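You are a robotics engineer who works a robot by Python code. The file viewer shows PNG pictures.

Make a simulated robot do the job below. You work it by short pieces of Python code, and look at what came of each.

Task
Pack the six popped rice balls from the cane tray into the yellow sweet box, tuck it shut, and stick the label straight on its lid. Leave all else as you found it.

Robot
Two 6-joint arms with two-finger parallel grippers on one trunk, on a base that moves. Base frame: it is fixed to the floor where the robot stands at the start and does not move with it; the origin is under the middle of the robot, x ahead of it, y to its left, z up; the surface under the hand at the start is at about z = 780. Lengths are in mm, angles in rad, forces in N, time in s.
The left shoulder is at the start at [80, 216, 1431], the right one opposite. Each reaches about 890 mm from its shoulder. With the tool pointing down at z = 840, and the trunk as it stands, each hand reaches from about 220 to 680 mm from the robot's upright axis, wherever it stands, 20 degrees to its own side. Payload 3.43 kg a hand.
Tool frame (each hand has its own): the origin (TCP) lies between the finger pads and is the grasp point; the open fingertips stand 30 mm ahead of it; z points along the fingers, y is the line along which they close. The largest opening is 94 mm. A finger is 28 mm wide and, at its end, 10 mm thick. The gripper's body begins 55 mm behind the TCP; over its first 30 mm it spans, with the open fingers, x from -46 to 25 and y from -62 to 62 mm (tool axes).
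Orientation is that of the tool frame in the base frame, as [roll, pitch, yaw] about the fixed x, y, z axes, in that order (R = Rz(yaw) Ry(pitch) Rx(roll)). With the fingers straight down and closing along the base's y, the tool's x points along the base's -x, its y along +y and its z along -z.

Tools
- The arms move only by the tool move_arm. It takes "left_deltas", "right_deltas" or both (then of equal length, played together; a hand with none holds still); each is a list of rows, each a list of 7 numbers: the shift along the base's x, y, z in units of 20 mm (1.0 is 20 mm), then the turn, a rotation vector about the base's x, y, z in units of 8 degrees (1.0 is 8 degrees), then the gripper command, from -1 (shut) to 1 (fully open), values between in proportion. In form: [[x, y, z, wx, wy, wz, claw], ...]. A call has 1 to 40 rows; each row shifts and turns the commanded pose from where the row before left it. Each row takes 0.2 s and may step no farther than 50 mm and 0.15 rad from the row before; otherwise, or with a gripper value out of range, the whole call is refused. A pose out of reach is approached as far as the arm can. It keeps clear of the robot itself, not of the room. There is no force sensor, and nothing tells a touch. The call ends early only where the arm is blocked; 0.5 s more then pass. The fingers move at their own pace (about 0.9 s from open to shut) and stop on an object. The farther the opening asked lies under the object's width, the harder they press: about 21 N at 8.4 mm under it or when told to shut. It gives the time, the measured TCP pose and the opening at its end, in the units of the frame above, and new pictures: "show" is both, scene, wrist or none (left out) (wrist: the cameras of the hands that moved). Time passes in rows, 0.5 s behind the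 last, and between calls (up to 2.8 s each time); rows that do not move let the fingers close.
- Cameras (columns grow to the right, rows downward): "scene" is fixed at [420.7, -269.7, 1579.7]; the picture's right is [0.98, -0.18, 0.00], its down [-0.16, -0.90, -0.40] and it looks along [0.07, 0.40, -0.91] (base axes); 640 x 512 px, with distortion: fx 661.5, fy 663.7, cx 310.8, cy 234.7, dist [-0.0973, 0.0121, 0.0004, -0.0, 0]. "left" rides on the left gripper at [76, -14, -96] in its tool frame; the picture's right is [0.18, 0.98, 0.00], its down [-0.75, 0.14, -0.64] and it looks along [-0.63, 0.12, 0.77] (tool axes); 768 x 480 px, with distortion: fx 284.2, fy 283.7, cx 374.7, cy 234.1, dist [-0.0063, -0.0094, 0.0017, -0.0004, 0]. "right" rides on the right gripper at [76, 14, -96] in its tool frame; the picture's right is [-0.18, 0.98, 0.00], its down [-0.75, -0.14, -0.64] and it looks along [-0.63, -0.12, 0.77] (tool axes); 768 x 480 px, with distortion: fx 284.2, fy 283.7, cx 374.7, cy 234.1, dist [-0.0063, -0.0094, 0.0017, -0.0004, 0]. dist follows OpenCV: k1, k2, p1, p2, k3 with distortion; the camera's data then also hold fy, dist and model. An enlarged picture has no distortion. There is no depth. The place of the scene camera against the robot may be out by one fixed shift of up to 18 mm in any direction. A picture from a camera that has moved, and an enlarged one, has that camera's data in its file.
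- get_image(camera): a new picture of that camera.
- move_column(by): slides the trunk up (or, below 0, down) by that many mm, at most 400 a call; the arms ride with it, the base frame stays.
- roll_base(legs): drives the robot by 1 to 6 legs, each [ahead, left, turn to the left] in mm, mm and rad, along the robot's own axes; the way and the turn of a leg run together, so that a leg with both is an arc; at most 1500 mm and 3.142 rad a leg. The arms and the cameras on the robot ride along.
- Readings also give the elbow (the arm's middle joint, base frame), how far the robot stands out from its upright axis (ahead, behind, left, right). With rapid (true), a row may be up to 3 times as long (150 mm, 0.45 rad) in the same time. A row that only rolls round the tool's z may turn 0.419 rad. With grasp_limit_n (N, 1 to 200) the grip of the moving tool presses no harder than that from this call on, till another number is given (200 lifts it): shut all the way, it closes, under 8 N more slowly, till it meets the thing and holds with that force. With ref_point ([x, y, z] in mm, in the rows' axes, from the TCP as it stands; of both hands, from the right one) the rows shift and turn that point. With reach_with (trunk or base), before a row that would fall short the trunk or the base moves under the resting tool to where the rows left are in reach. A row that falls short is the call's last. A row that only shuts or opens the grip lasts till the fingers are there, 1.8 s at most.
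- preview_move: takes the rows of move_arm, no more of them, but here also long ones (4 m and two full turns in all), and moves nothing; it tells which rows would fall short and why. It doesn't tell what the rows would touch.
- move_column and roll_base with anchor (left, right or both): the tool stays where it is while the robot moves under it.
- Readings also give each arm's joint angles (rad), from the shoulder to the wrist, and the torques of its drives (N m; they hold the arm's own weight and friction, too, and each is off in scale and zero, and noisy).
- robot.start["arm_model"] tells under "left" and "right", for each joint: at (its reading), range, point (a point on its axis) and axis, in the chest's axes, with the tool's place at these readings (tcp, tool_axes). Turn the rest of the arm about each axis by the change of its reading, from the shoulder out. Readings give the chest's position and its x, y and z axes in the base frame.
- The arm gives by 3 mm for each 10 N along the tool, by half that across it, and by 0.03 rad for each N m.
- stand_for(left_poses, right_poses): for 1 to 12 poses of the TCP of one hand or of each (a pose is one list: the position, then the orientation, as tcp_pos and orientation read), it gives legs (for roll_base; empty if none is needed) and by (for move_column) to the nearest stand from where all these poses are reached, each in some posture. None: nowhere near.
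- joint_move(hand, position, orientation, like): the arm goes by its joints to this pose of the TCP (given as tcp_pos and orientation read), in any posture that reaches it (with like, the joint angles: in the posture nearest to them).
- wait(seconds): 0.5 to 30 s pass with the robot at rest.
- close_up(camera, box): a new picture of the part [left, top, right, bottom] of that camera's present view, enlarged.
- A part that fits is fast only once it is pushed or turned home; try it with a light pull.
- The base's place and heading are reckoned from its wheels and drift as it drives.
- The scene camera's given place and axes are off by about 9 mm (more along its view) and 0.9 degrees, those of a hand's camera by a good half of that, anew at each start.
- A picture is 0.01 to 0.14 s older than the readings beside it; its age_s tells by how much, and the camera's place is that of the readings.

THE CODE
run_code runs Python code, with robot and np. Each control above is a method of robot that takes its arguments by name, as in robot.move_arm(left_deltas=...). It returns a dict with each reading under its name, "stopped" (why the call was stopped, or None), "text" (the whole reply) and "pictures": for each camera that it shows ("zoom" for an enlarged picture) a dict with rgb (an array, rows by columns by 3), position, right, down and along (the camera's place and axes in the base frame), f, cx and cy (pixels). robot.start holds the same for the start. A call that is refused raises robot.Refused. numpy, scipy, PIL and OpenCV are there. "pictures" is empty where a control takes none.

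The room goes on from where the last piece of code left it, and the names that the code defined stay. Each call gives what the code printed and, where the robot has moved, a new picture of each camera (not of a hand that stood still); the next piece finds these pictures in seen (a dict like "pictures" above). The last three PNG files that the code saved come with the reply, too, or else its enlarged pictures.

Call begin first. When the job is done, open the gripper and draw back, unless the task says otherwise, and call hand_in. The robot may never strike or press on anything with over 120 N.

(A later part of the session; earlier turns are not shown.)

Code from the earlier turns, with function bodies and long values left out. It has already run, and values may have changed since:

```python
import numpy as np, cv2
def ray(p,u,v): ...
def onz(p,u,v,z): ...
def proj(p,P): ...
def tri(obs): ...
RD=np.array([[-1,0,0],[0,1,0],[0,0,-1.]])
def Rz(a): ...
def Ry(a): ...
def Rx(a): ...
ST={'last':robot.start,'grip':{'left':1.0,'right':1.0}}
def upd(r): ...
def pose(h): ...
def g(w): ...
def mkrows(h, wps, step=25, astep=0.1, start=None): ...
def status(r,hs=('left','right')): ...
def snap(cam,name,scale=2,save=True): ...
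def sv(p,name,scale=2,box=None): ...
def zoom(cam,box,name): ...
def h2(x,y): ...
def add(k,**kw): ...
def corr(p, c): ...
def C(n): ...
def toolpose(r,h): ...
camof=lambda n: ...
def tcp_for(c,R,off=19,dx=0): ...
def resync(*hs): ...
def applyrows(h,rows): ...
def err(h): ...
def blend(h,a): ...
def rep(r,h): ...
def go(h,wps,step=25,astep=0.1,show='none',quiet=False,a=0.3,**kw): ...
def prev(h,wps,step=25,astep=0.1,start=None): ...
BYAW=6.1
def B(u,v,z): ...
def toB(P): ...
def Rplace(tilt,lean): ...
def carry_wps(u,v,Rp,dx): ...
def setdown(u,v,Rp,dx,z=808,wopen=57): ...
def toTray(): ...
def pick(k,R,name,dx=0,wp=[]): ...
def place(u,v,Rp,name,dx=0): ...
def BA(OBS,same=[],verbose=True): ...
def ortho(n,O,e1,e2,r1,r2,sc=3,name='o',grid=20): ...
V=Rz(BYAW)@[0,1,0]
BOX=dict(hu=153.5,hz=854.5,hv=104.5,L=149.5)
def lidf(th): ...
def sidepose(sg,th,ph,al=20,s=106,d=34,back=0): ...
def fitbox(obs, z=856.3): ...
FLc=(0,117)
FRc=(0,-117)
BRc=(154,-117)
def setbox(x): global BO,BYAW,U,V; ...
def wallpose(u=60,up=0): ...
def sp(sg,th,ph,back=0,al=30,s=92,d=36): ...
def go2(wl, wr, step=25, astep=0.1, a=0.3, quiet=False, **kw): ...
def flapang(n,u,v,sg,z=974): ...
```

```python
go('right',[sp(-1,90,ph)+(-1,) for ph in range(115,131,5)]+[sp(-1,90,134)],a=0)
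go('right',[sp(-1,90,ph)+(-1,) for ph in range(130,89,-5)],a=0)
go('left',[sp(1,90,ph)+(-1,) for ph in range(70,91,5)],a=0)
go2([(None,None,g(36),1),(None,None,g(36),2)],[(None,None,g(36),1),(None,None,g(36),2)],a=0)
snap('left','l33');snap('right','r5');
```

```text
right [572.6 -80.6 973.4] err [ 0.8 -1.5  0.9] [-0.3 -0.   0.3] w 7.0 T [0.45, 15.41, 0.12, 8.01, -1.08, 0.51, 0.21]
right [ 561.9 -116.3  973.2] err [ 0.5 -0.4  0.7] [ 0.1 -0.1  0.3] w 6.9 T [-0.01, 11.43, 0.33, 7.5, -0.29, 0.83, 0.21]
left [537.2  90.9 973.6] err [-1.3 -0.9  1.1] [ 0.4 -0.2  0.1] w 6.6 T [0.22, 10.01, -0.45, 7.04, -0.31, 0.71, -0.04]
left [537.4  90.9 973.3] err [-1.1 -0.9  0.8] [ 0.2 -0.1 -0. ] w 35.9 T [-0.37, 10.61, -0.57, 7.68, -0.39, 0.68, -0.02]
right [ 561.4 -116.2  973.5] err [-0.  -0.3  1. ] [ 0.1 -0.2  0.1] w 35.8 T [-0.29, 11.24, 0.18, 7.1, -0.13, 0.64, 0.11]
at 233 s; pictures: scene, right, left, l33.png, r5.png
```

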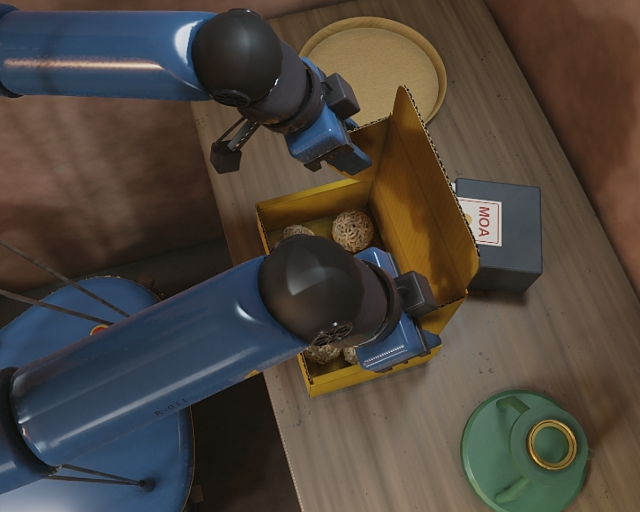

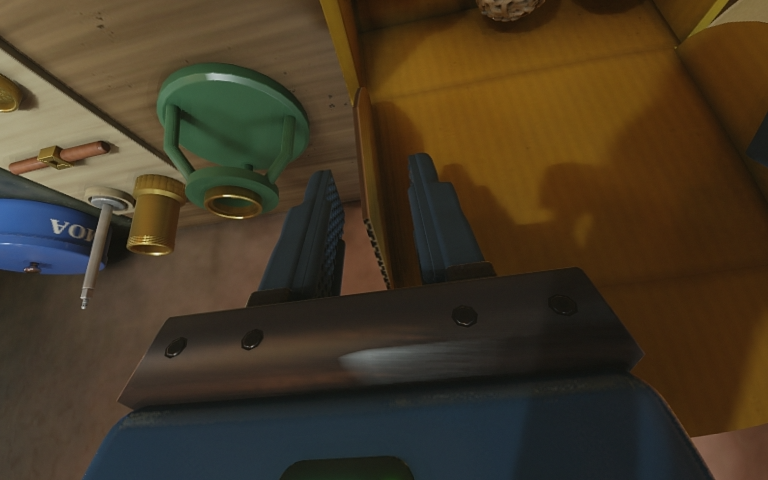

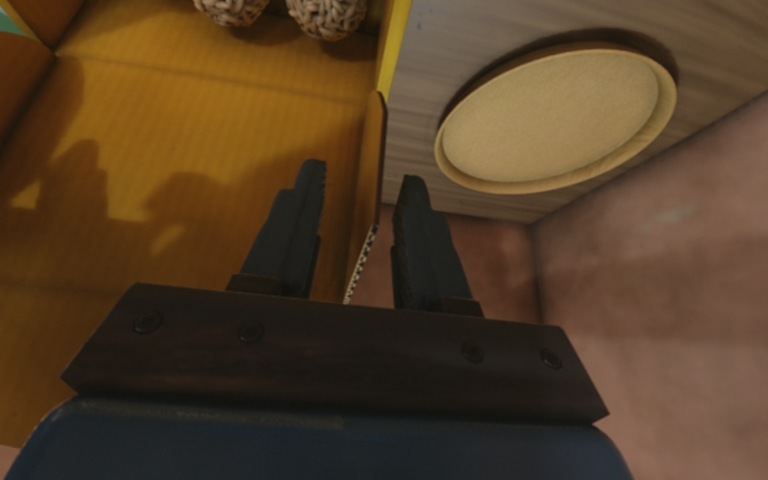

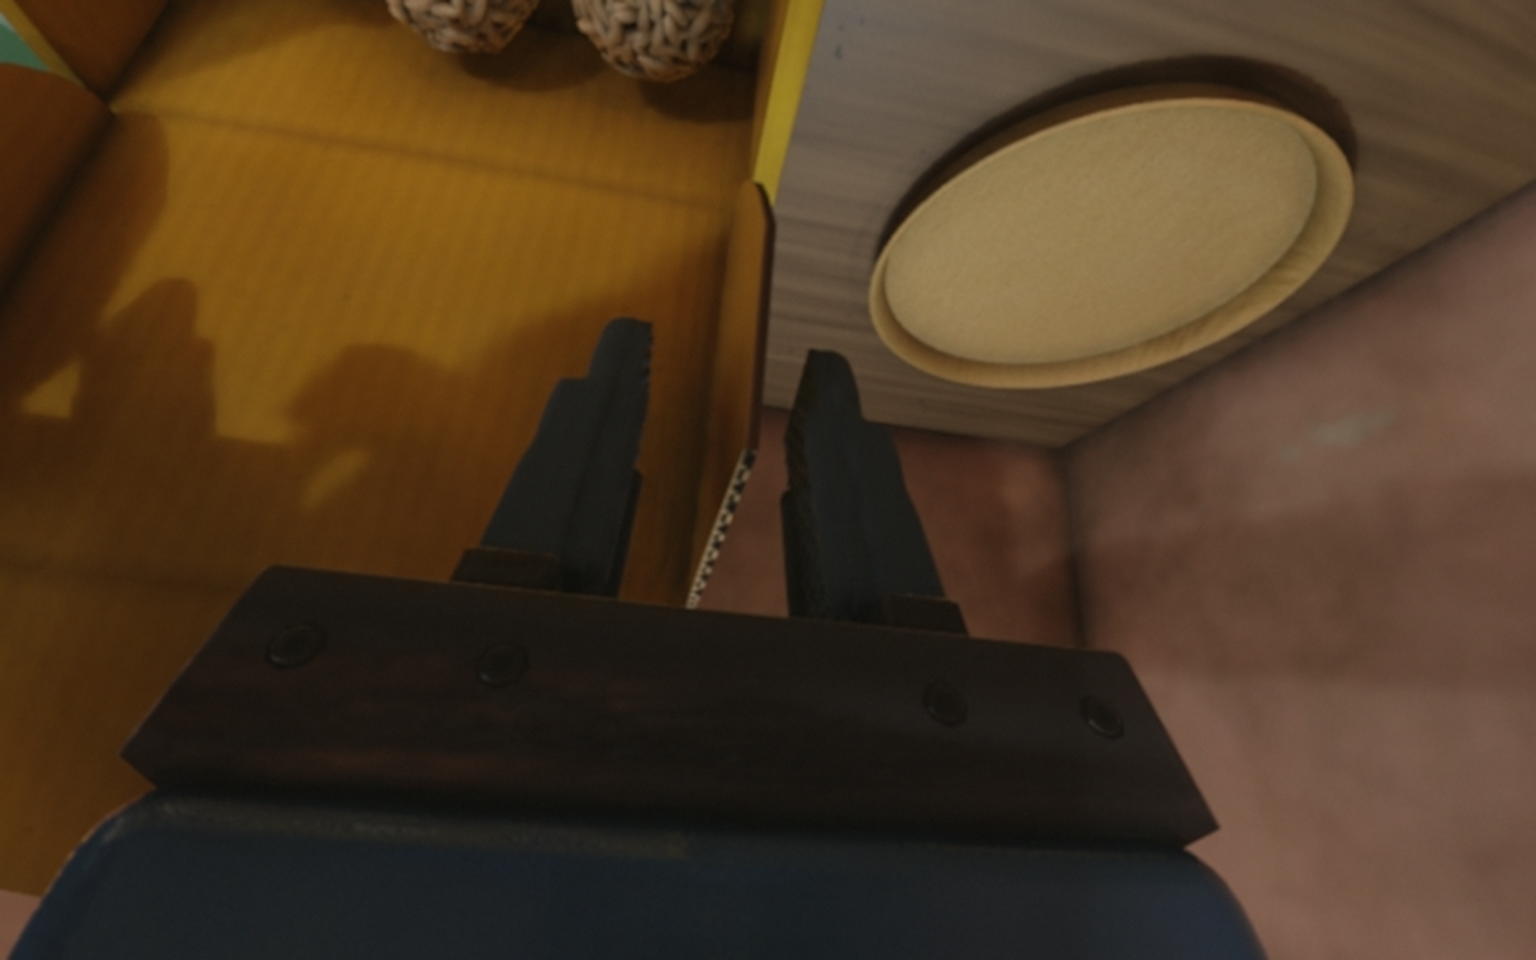

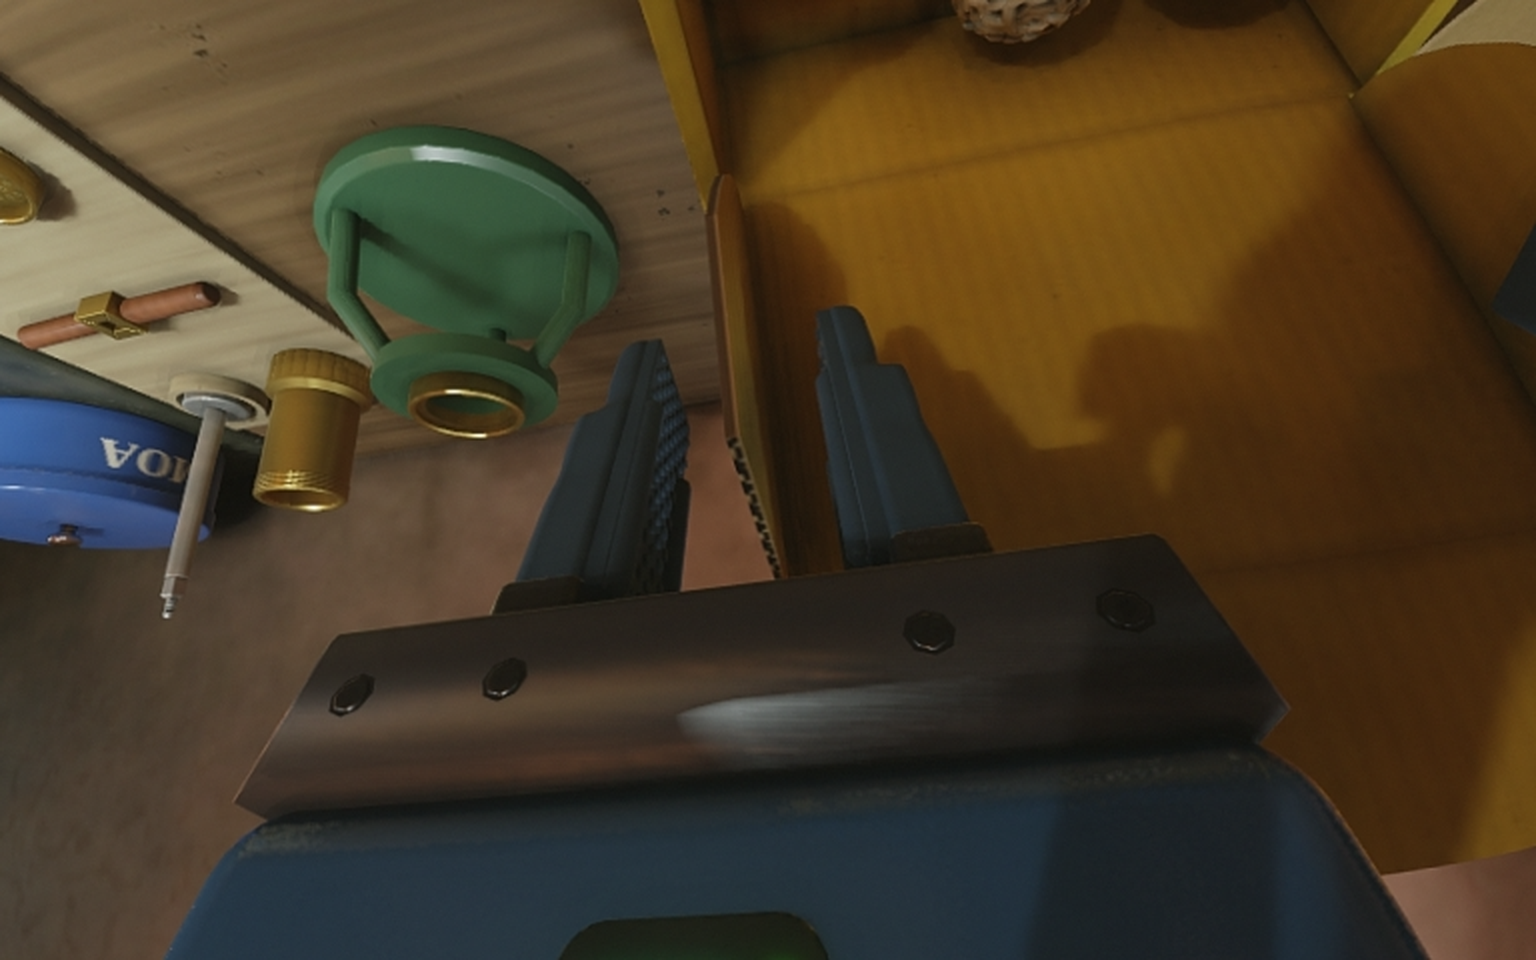

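```python
print(flapang('l33',*h2(750,453),1),flapang('r5',*h2(734,438),-1))
go2([sp(1,90,90,back=60)],[sp(-1,90,90,back=60)],step=15)
def tuckf(th,ps):
    sh,n=lidf(th); K=B(BOX['hu'],0,BOX['hz'])+BOX['L']*sh; p=np.radians(ps)
    dh=np.cos(p)*sh+np.sin(p)*n; on=np.sin(p)*sh-np.cos(p)*n
    return K,dh,on   # crease point, flap direction, outer normal
def tuckpose(th,ps,v=-30,d=24,al=0):
    K,dh,on=tuckf(th,ps); a=np.radians(al)
    z=-np.cos(a)*dh+np.sin(a)*V; x=-np.cos(a)*V-np.sin(a)*dh; y=np.cross(z,x)
    return K+v*V+d*dh-30*z,np.stack([x,y,z],1)
def lwall(up=0,u=42,tilt=15):
    R=Rz(BYAW)@Ry(-tilt)@RD
    return B(u,112.5,841+up)-30*R[:,2],R
go('left',[([450,130,1010],Rz(BYAW)@Ry(-20)@RD,g(30)),lwall(25)])
for al in (0,20):
    prev('right',[(B(90,-190,1070),Rz(60)@Ry(-20)@RD),tuckpose(90,0,v=-160,al=al),tuckpose(90,0,al=al)]+[tuckpose(90,ps,al=al) for ps in range(5,106,5)],step=80,astep=.4)
snap('left','l34',scale=1)
```

```text
(array([ 92.6, 109.6, 974. ]), np.float64(85.22731270376778)) (array([  95.5, -105.8,  974. ]), np.float64(88.76018666563925))
left [ 508.3   89.6 1024.7] err [-0.4  1.1  0.3] [ 0.3 -0.  -0.1] w 35.9 T [-0.69, 8.81, -0.5, 7.68, -0.47, 0.59, 0.03]
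right [ 531.7 -119.6 1024.4] err [ 0.1 -0.4 -0. ] [-0.  -0.3  0.1] w 35.8 T [0.22, 10.56, 0.28, 6.85, -0.09, 0.66, 0.06]
left [469.8  93.2 895.4] err [0.  0.9 0.4] [ 0.1 -0.1  0.1] w 29.7 T [-0.84, 10.08, -0.66, 7.29, -0.36, 0.41, 0.02]
every row is in reach
right hand would fall short: row 24, 25, 26, 27, 28 (row 24: joint 6 at its end (1 is at the shoulder); short by 5.0 mm and 0.087 rad; another posture of the arm reaches the last pose; with reach_with the robot looks for a place from which the rows are in reach)
at 237 s; pictures: scene, right, left, l34.png
```

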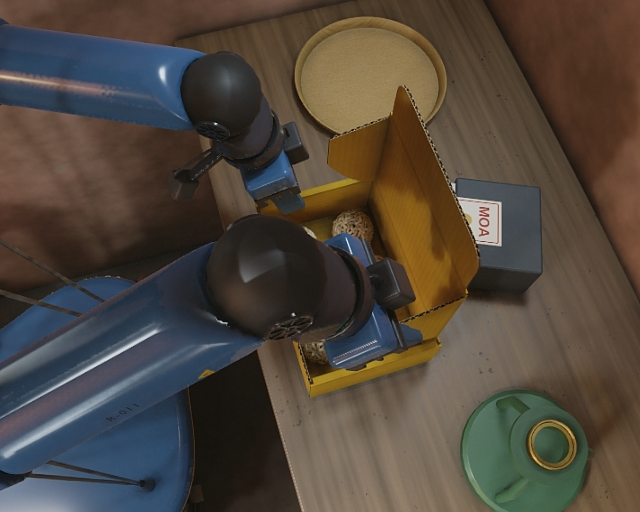

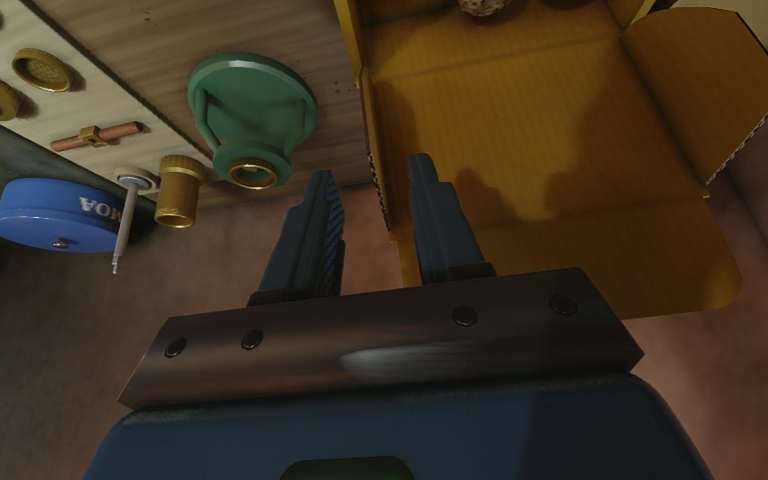

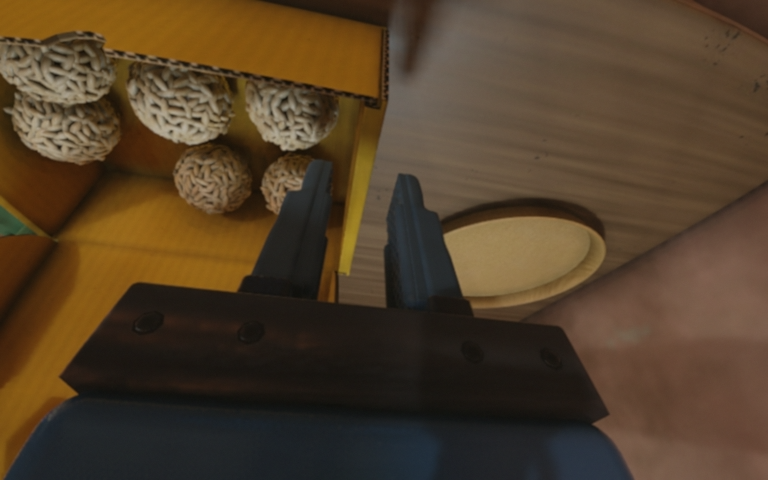

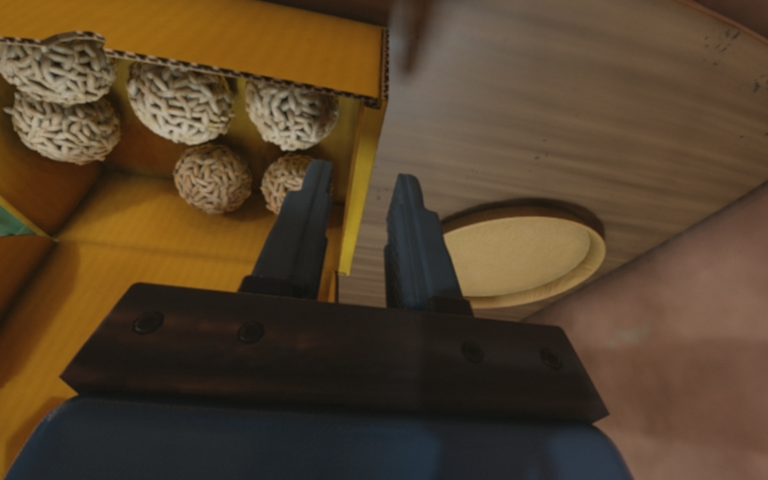

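```python
print(toB(onz(C('l34'),387,107,856.3)),toB(onz(C('l34'),350,274,856.3)),toB(onz(C('l34'),357,170,856.3)),toB(onz(C('l34'),373,170,856.3)),toB(onz(C('l34'),250,76,856.3)))
go('right',[(B(90,-190,1070),Rz(60)@Ry(-20)@RD,g(30)),tuckpose(90,0,v=-160),tuckpose(90,0,v=-125)])
snap('right','r6')
```

```text
[  0.3 117.1 856.3] [149.6 118.3 856.3] [ 36.1 109.5 856.3] [ 34.4 117.3 856.3] [ -1.7  64.1 856.3]
right [ 613.5 -130.5 1058.8] err [-0.9  0.2  0.8] [-0.2  0.   0.1] w 29.6 T [-0.66, 18.66, -0.02, 6.58, -0.07, -0.06, 0.17]
at 241 s; pictures: scene, right, r6.png
```

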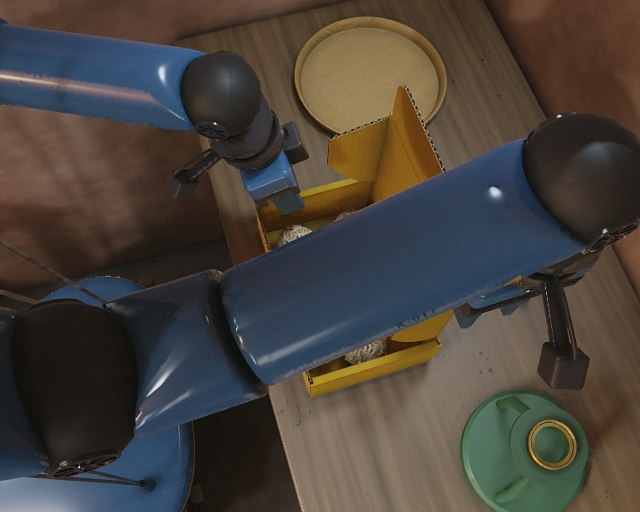

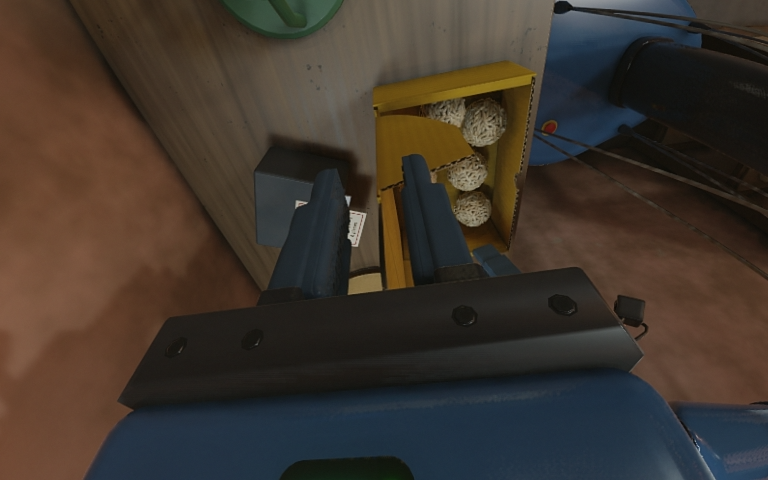

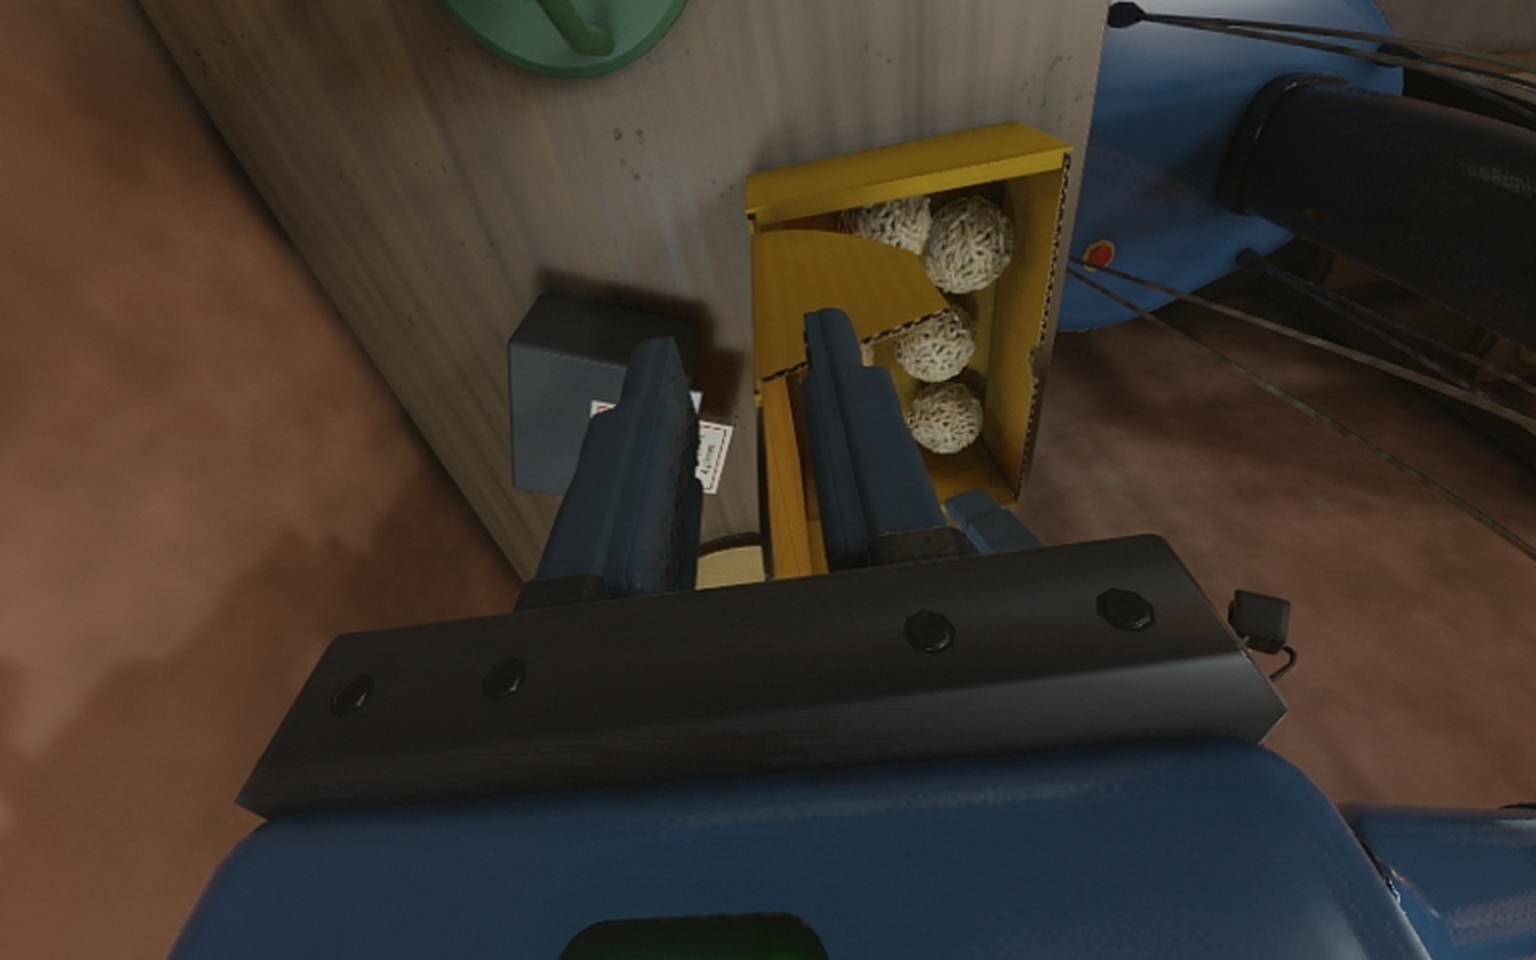

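```python
print(proj(C('r6'),[B(153.5,-100,1004),B(153.5,-100,1040)])*2)
p_,R_=lwall(0); go('left',[(p_+0.8*V,R_,g(22))],step=8,grasp_limit_n=10)
go('left',[(None,None,-1,1),(None,None,-1,2)],a=0)
go('right',[tuckpose(90,0)],step=15)
go('right',[(None,None,-1,1),(None,None,-1,3)],a=0,grasp_limit_n=200)
go('right',[tuckpose(90,ps)+(-1,) for ps in range(4,53,4)],a=0)
snap('right','r7',scale=1);
```

```text
[[757.5 401.7]
 [759.8 476.3]]
left [469.7  92.4 871. ] err [ 0.  -0.7  1. ] [0.2 0.  0.1] w 22.0 T [-0.32, 8.81, -0.56, 7.51, -0.26, 0.45, -0.02]
left [470.3  92.6 871.2] err [ 0.6 -0.3  0.9] [ 0.   0.1 -0. ] w 9.2 T [-0.4, 9.37, -0.52, 7.26, -0.25, 0.45, -0.04]
right [ 604.2  -36.5 1058.6] err [ 0.2 -0.2  0.6] [-0.2  0.   0.1] w 29.6 T [-0.02, 19.21, 0.09, 6.7, -0.06, 0.0, 0.11]
right [ 604.4  -36.5 1058.3] err [ 0.4 -0.2  0.1] [-0.2  0.   0.1] w 6.6 T [-0.17, 19.58, 0.19, 6.62, -0.15, -0.02, 0.12]
right [ 559.9  -40.2 1038.8] err [-1.8  0.7  1.6] [-0.   0.2  0.2] w 6.6 T [-0.07, 10.33, 0.22, 6.29, -0.16, 1.01, 0.19]
at 251 s; pictures: scene, right, left, r7.png
```

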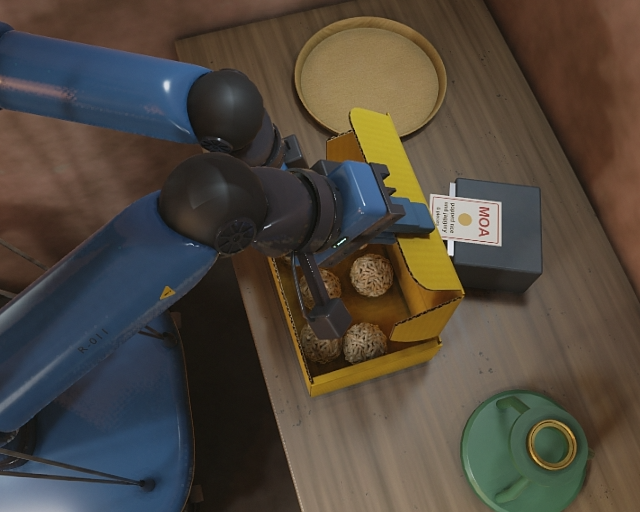

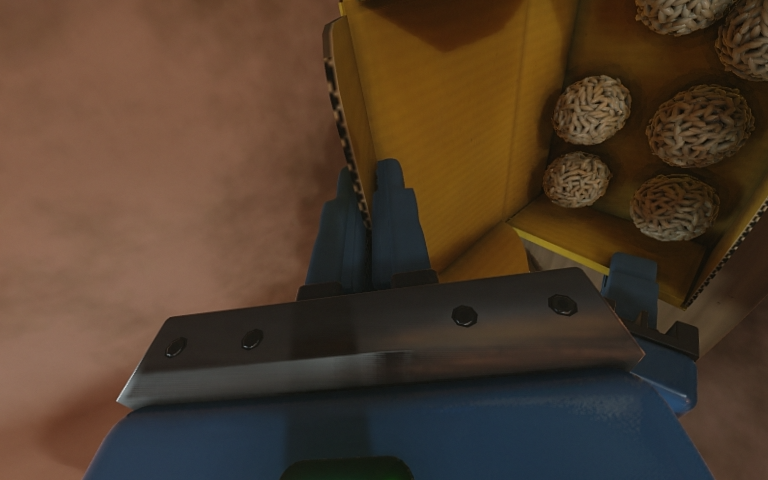

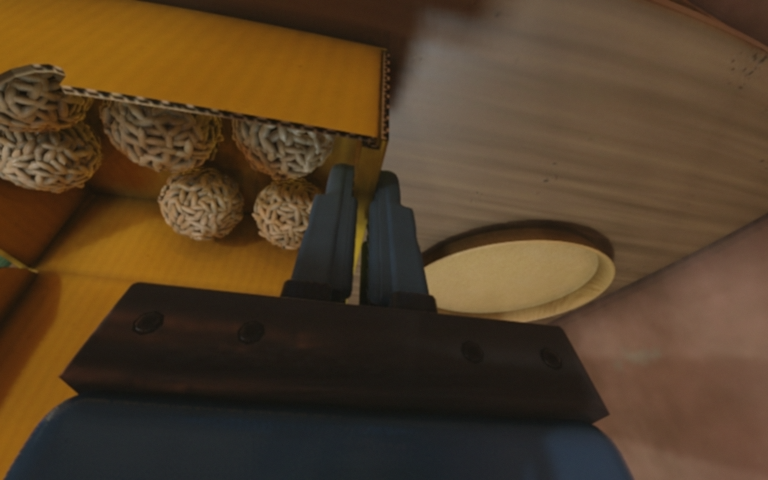

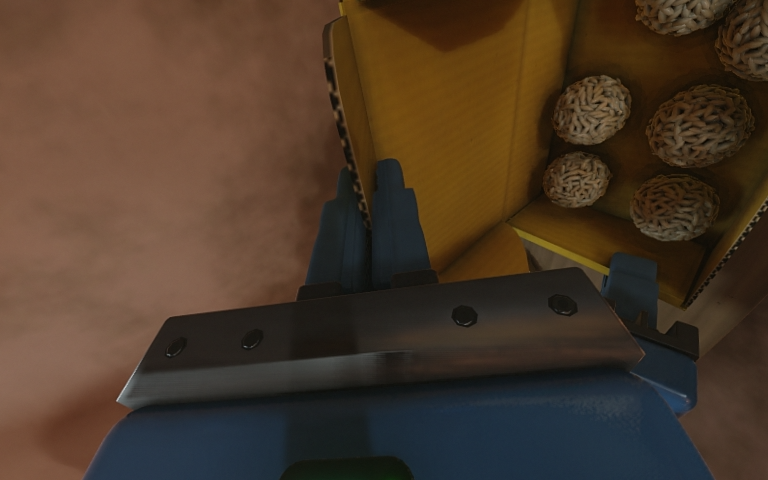

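```python
go('right',[tuckpose(90,ps)+(-1,) for ps in range(56,81,4)],a=0)
snap('scene','s6',scale=1)
go('right',[tuckpose(90,ps)+(-1,) for ps in range(83,105,3)],a=0)
snap('right','r8',scale=2); zoom('scene',[240,60,500,400],'z7');
```

```text
right [ 550.4  -41.9 1015.8] err [-0.7  0.2  2.4] [ 0.2  0.1 -0. ] w 6.8 T [-0.9, 6.29, 0.08, 6.98, -0.38, 0.17, 0.18]
right [553.3 -41.6 993.7] err [1.4 0.4 2.8] [ 0.1 -0.   0.2] w 6.8 T [0.61, 7.87, 0.36, 4.9, 0.2, -0.73, 0.11]
at 254 s; pictures: scene, right, s6.png, r8.png, z7.png
```

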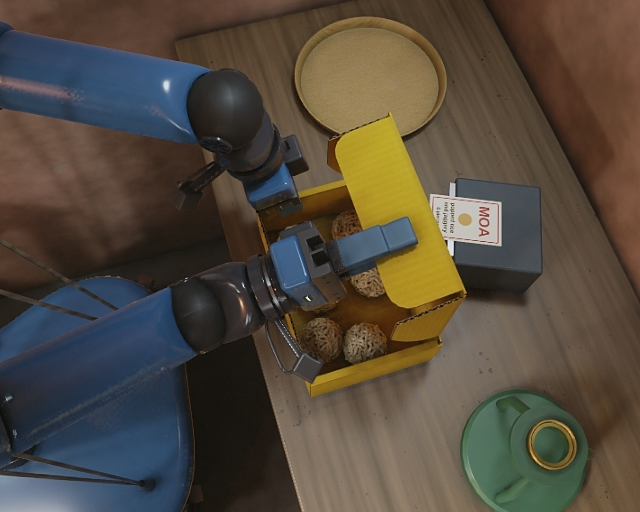

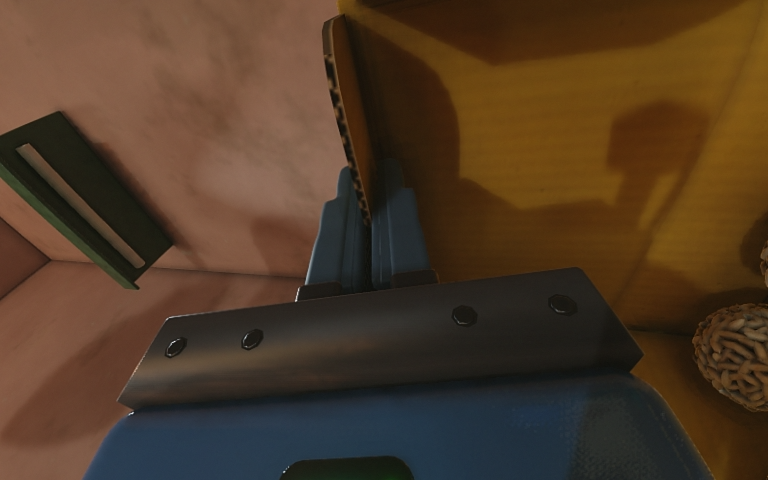

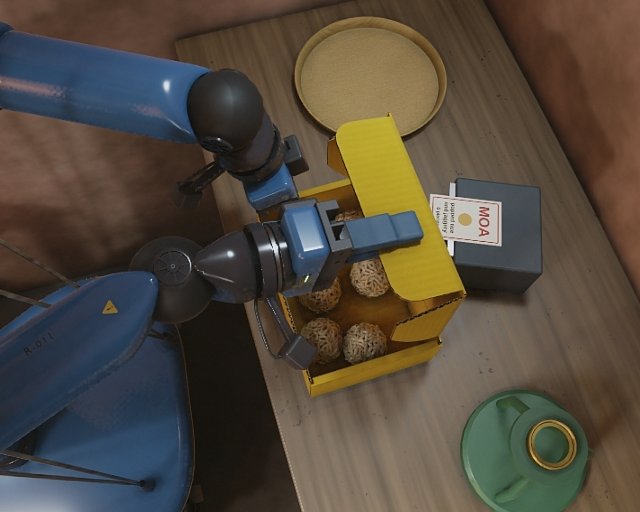

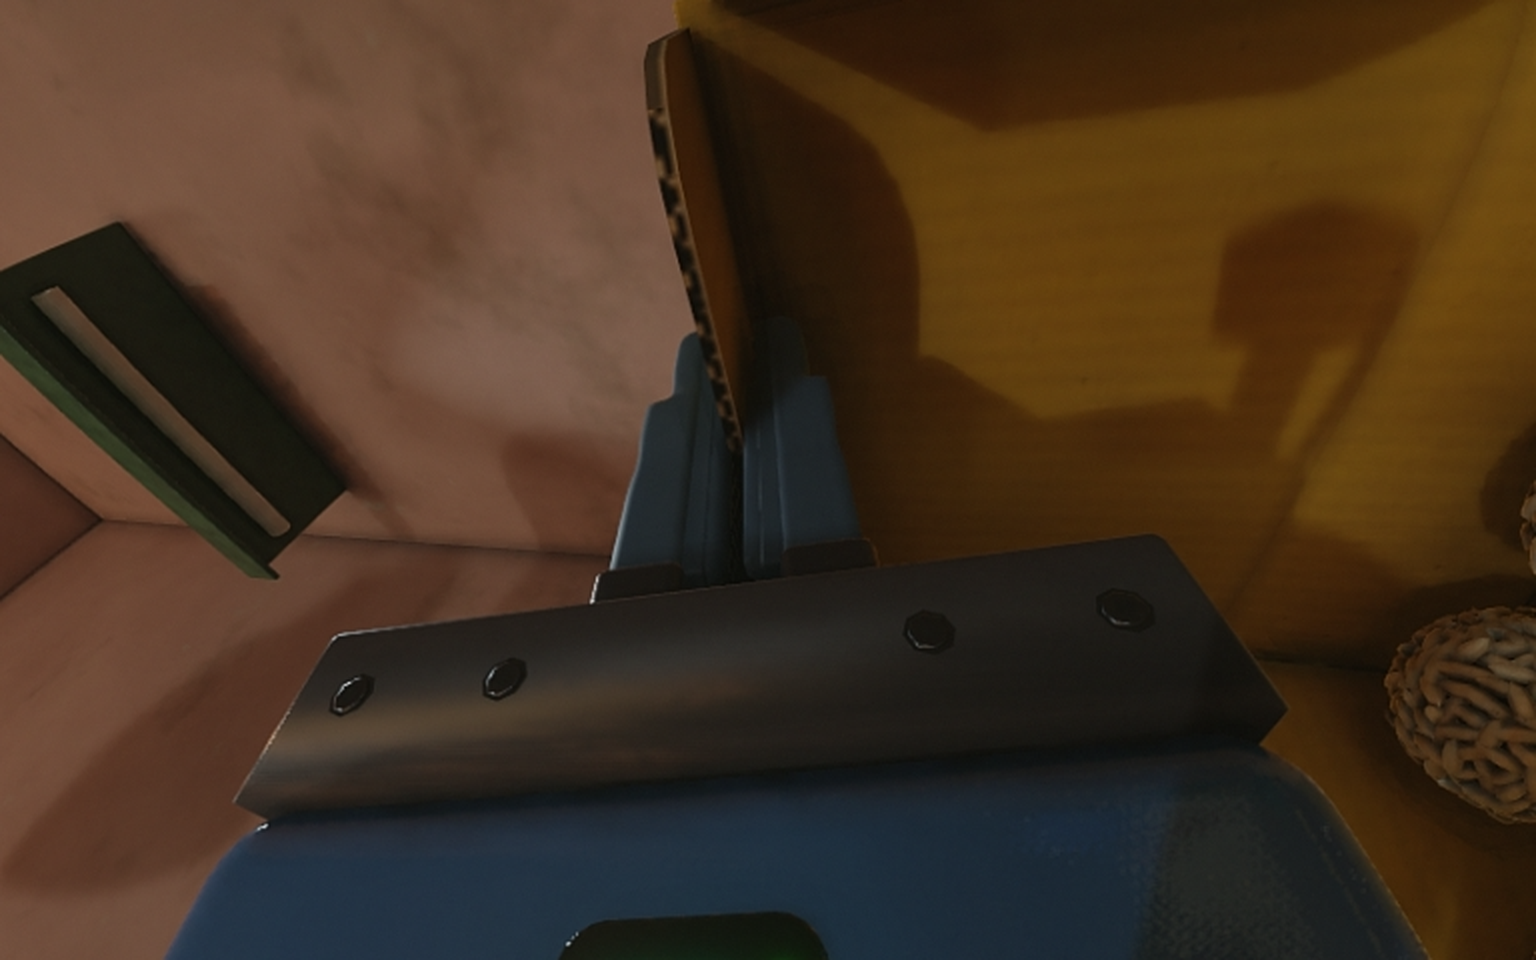

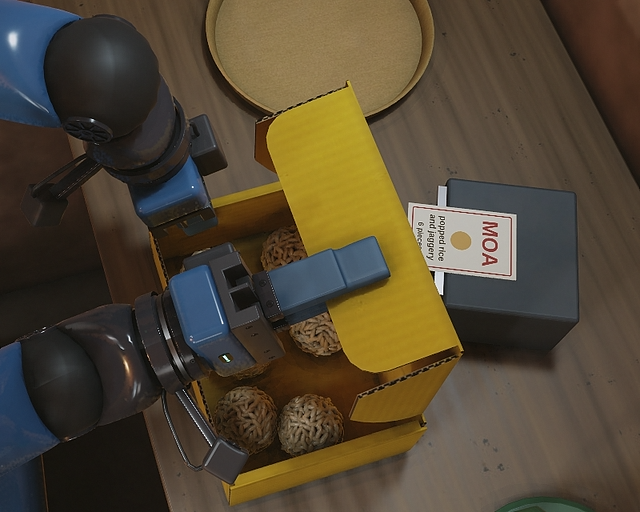

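```python
go('right',[tuckpose(90,ps)+(-1,) for ps in range(101,61,-3)],a=0)
go('right',[(None,None,g(40),1),(None,None,g(40),2)])
snap('right','r9',scale=1)
p_,R_=tuckpose(90,62,d=95)
go('right',[(p_,R_)],step=15)
go('left',[(None,None,g(24),1),(None,None,g(24),2)])
p_,R_=lwall(0)
go('left',[(p_-R_[:,2]*40,R_),([430,170,980],Rz(BYAW)@Ry(-20)@RD)],step=20)
go('right',[([440,-230,1080],Rz(30)@Rz(0)@Ry(-30)@RD)])
zoom('scene',[240,60,500,400],'z8'); snap('right','r10');
```

```text
right [ 556.7  -41.5 1030.6] err [0.1 0.  1.2] [ 0.1 -0.2  0.3] w 6.8 T [0.45, 6.99, 0.11, 6.73, -0.78, 0.49, 0.13]
right [ 556.3  -41.3 1030.6] err [-0.3  0.2  1.2] [ 0.1 -0.2  0.3] w 39.8 T [-0.3, 9.4, 0.13, 7.37, -0.54, 0.98, 0.13]
right [ 494.8  -47.3 1062.4] err [ 0.5  1.1 -0.3] [ 0.1 -0.2 -0.4] w 39.8 T [-0.47, 6.0, 0.22, 7.37, -0.67, 0.84, 0.1]
left [470.4  92.5 870.9] err [ 0.7 -0.4  0.6] [-0.   0.   0.1] w 24.1 T [-0.32, 9.45, -0.58, 7.25, -0.28, 0.45, -0.03]
left [428.2 170.6 981.1] err [-1.8  0.6  1.1] [-0.2  0.4 -0.2] w 24.1 T [-0.84, 5.48, -0.57, 7.52, -0.33, 0.63, 0.03]
right [ 438.6 -231.  1080.9] err [-1.4 -1.   0.9] [ 0.2  0.1 -0.1] w 39.8 T [-0.7, 6.58, 0.04, 6.19, 0.2, 0.51, 0.19]
at 267 s; pictures: scene, right, left, r9.png, z8.png, r10.png
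```

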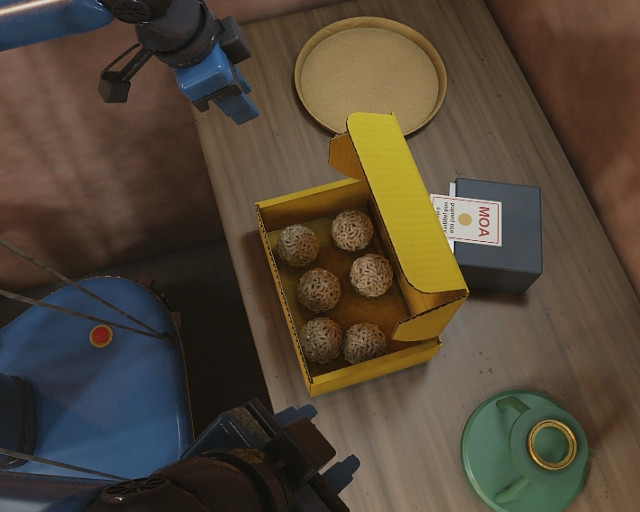

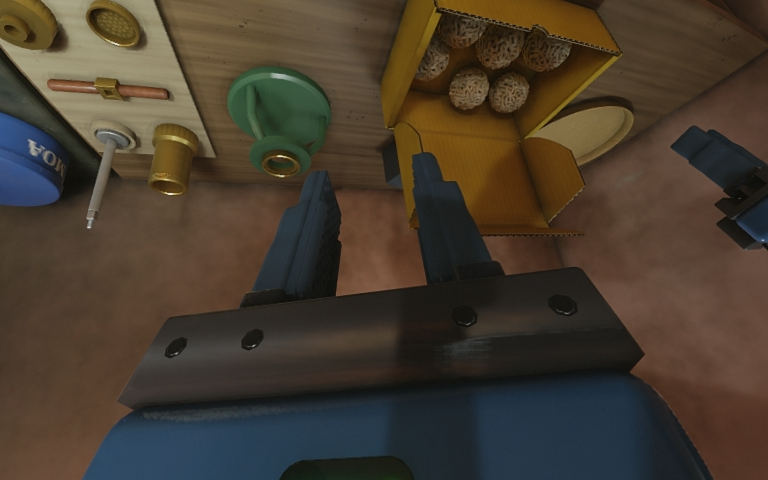

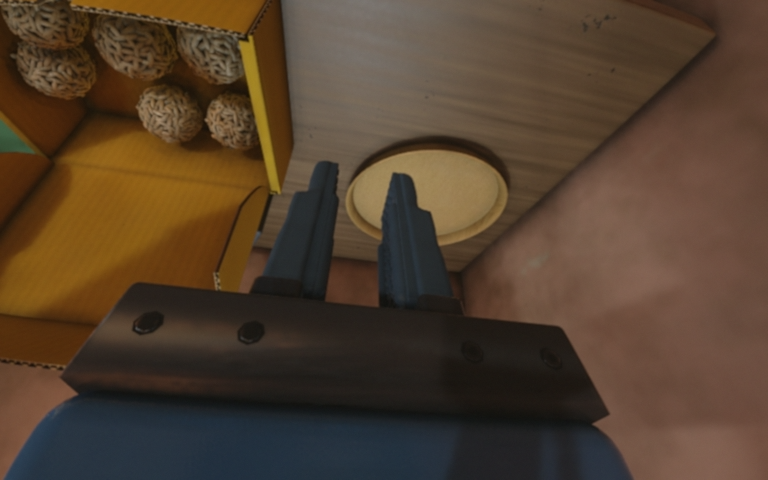

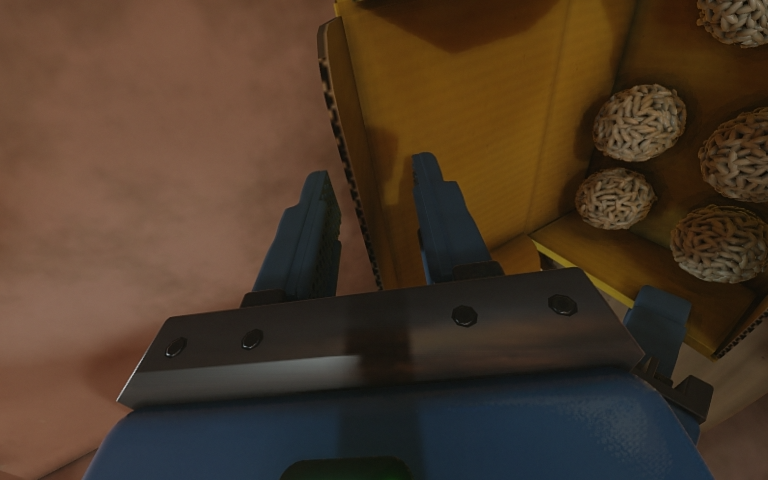

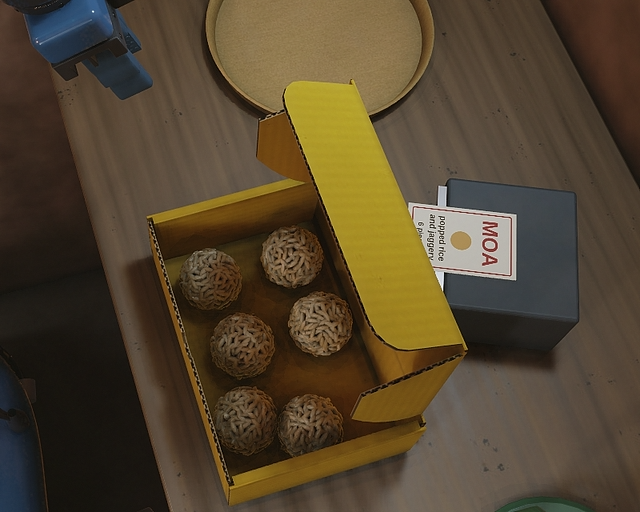

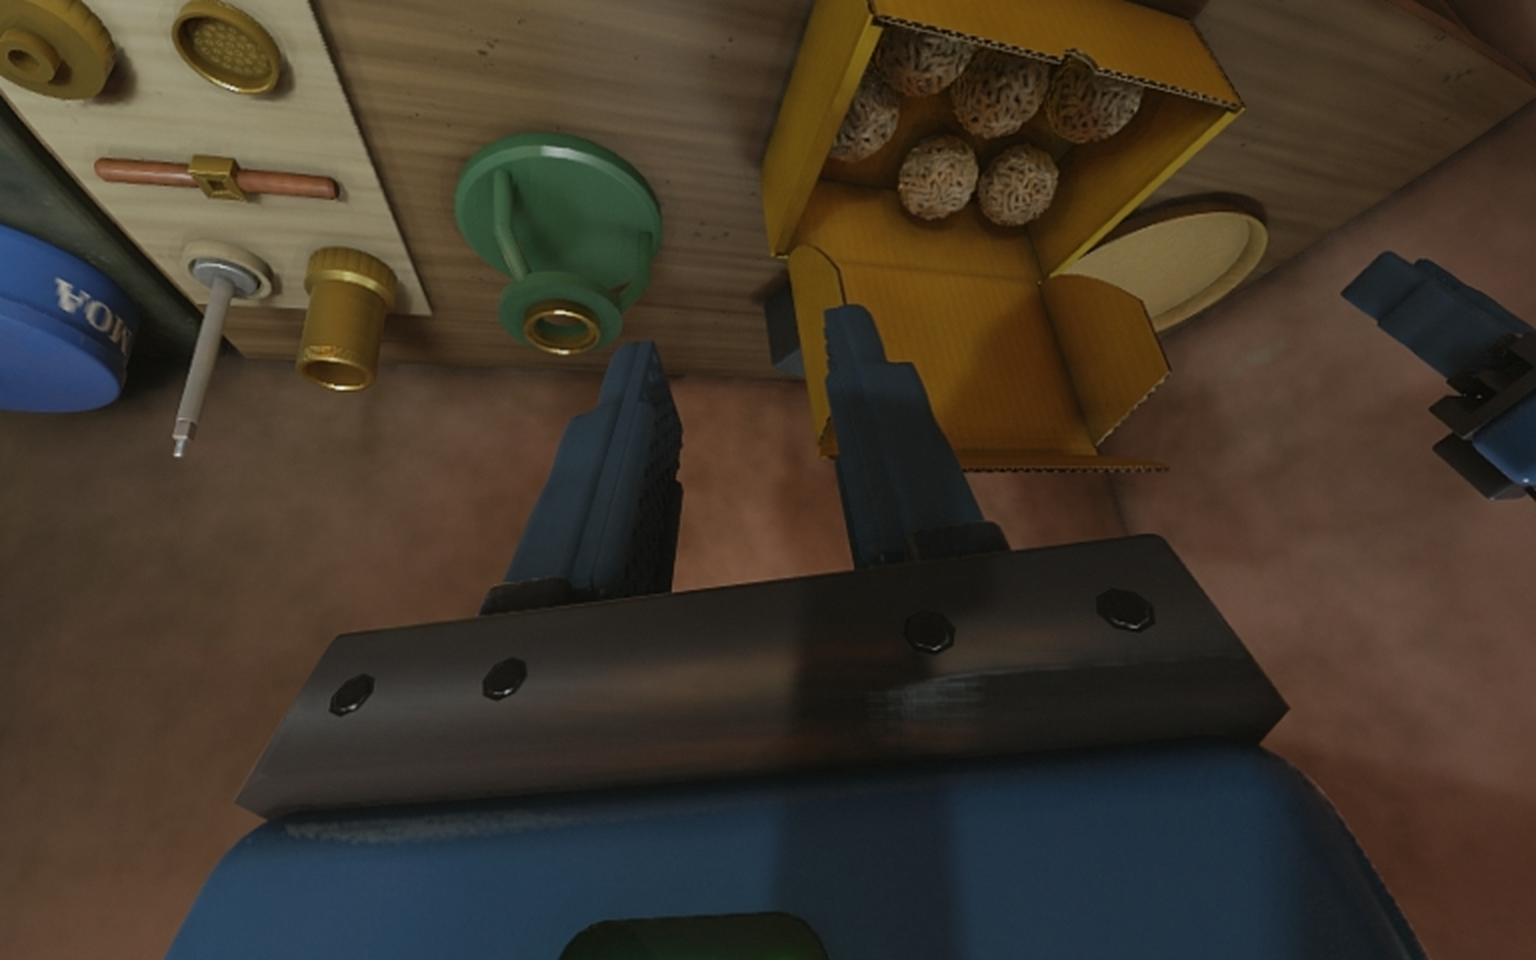

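```python
x=fitbox([('z8',147,217,FLc),('z8',229,488,FRc),('z8',426,423,BRc)]); 
setbox([x[0],x[1],x[2]])
for uv in [(211,279),(242,346),(246,420),(310,427),(320,324),(291,257)]:
    print(toB(onz(C('z8'),*uv,807.5)))
go('right',[([440,-290,1080],None)],quiet=True)
r=upd(robot.move_column(by=-70)); resync(); print(r['chest position'])
cC=onz(C('z8'),246,420,807.5)
RC=Rz(BYAW+12)@Rx(-8)@Ry(-3)@RD
t=tcp_for(cC,RC,off=21,dx=4)
go('left',[(B(30,100,935),None,g(58)),(t-RC[:,2]*95,RC),(t-RC[:,2]*45,RC)],grasp_limit_n=4)
snap('left','l35'); print(proj(C('l35'),cC)*2)
```

```text
box [447.  -22.7   7. ] res [ 1.  -1.1 -2.2 -0.3  1.3  1.4]
[ 40.5  66.2 807.5]
[ 47.2   0.5 807.5]
[ 30.7 -60.5 807.5]
[ 78.3 -81.7 807.5]
[116.1  -0.8 807.5]
[113.   65.1 807.5]
[0.3, -0.3, 1421.2]
left [482.9 -71.2 872.7] err [ 0.5 -1.1 -0.3] [-0.  -0.3  0.2] w 58.3 T [-0.04, 13.86, -0.53, 7.43, -0.03, 0.34, -0.07]
[[732.8 306.3]]
at 272 s; pictures: scene, right, left, l35.png
```

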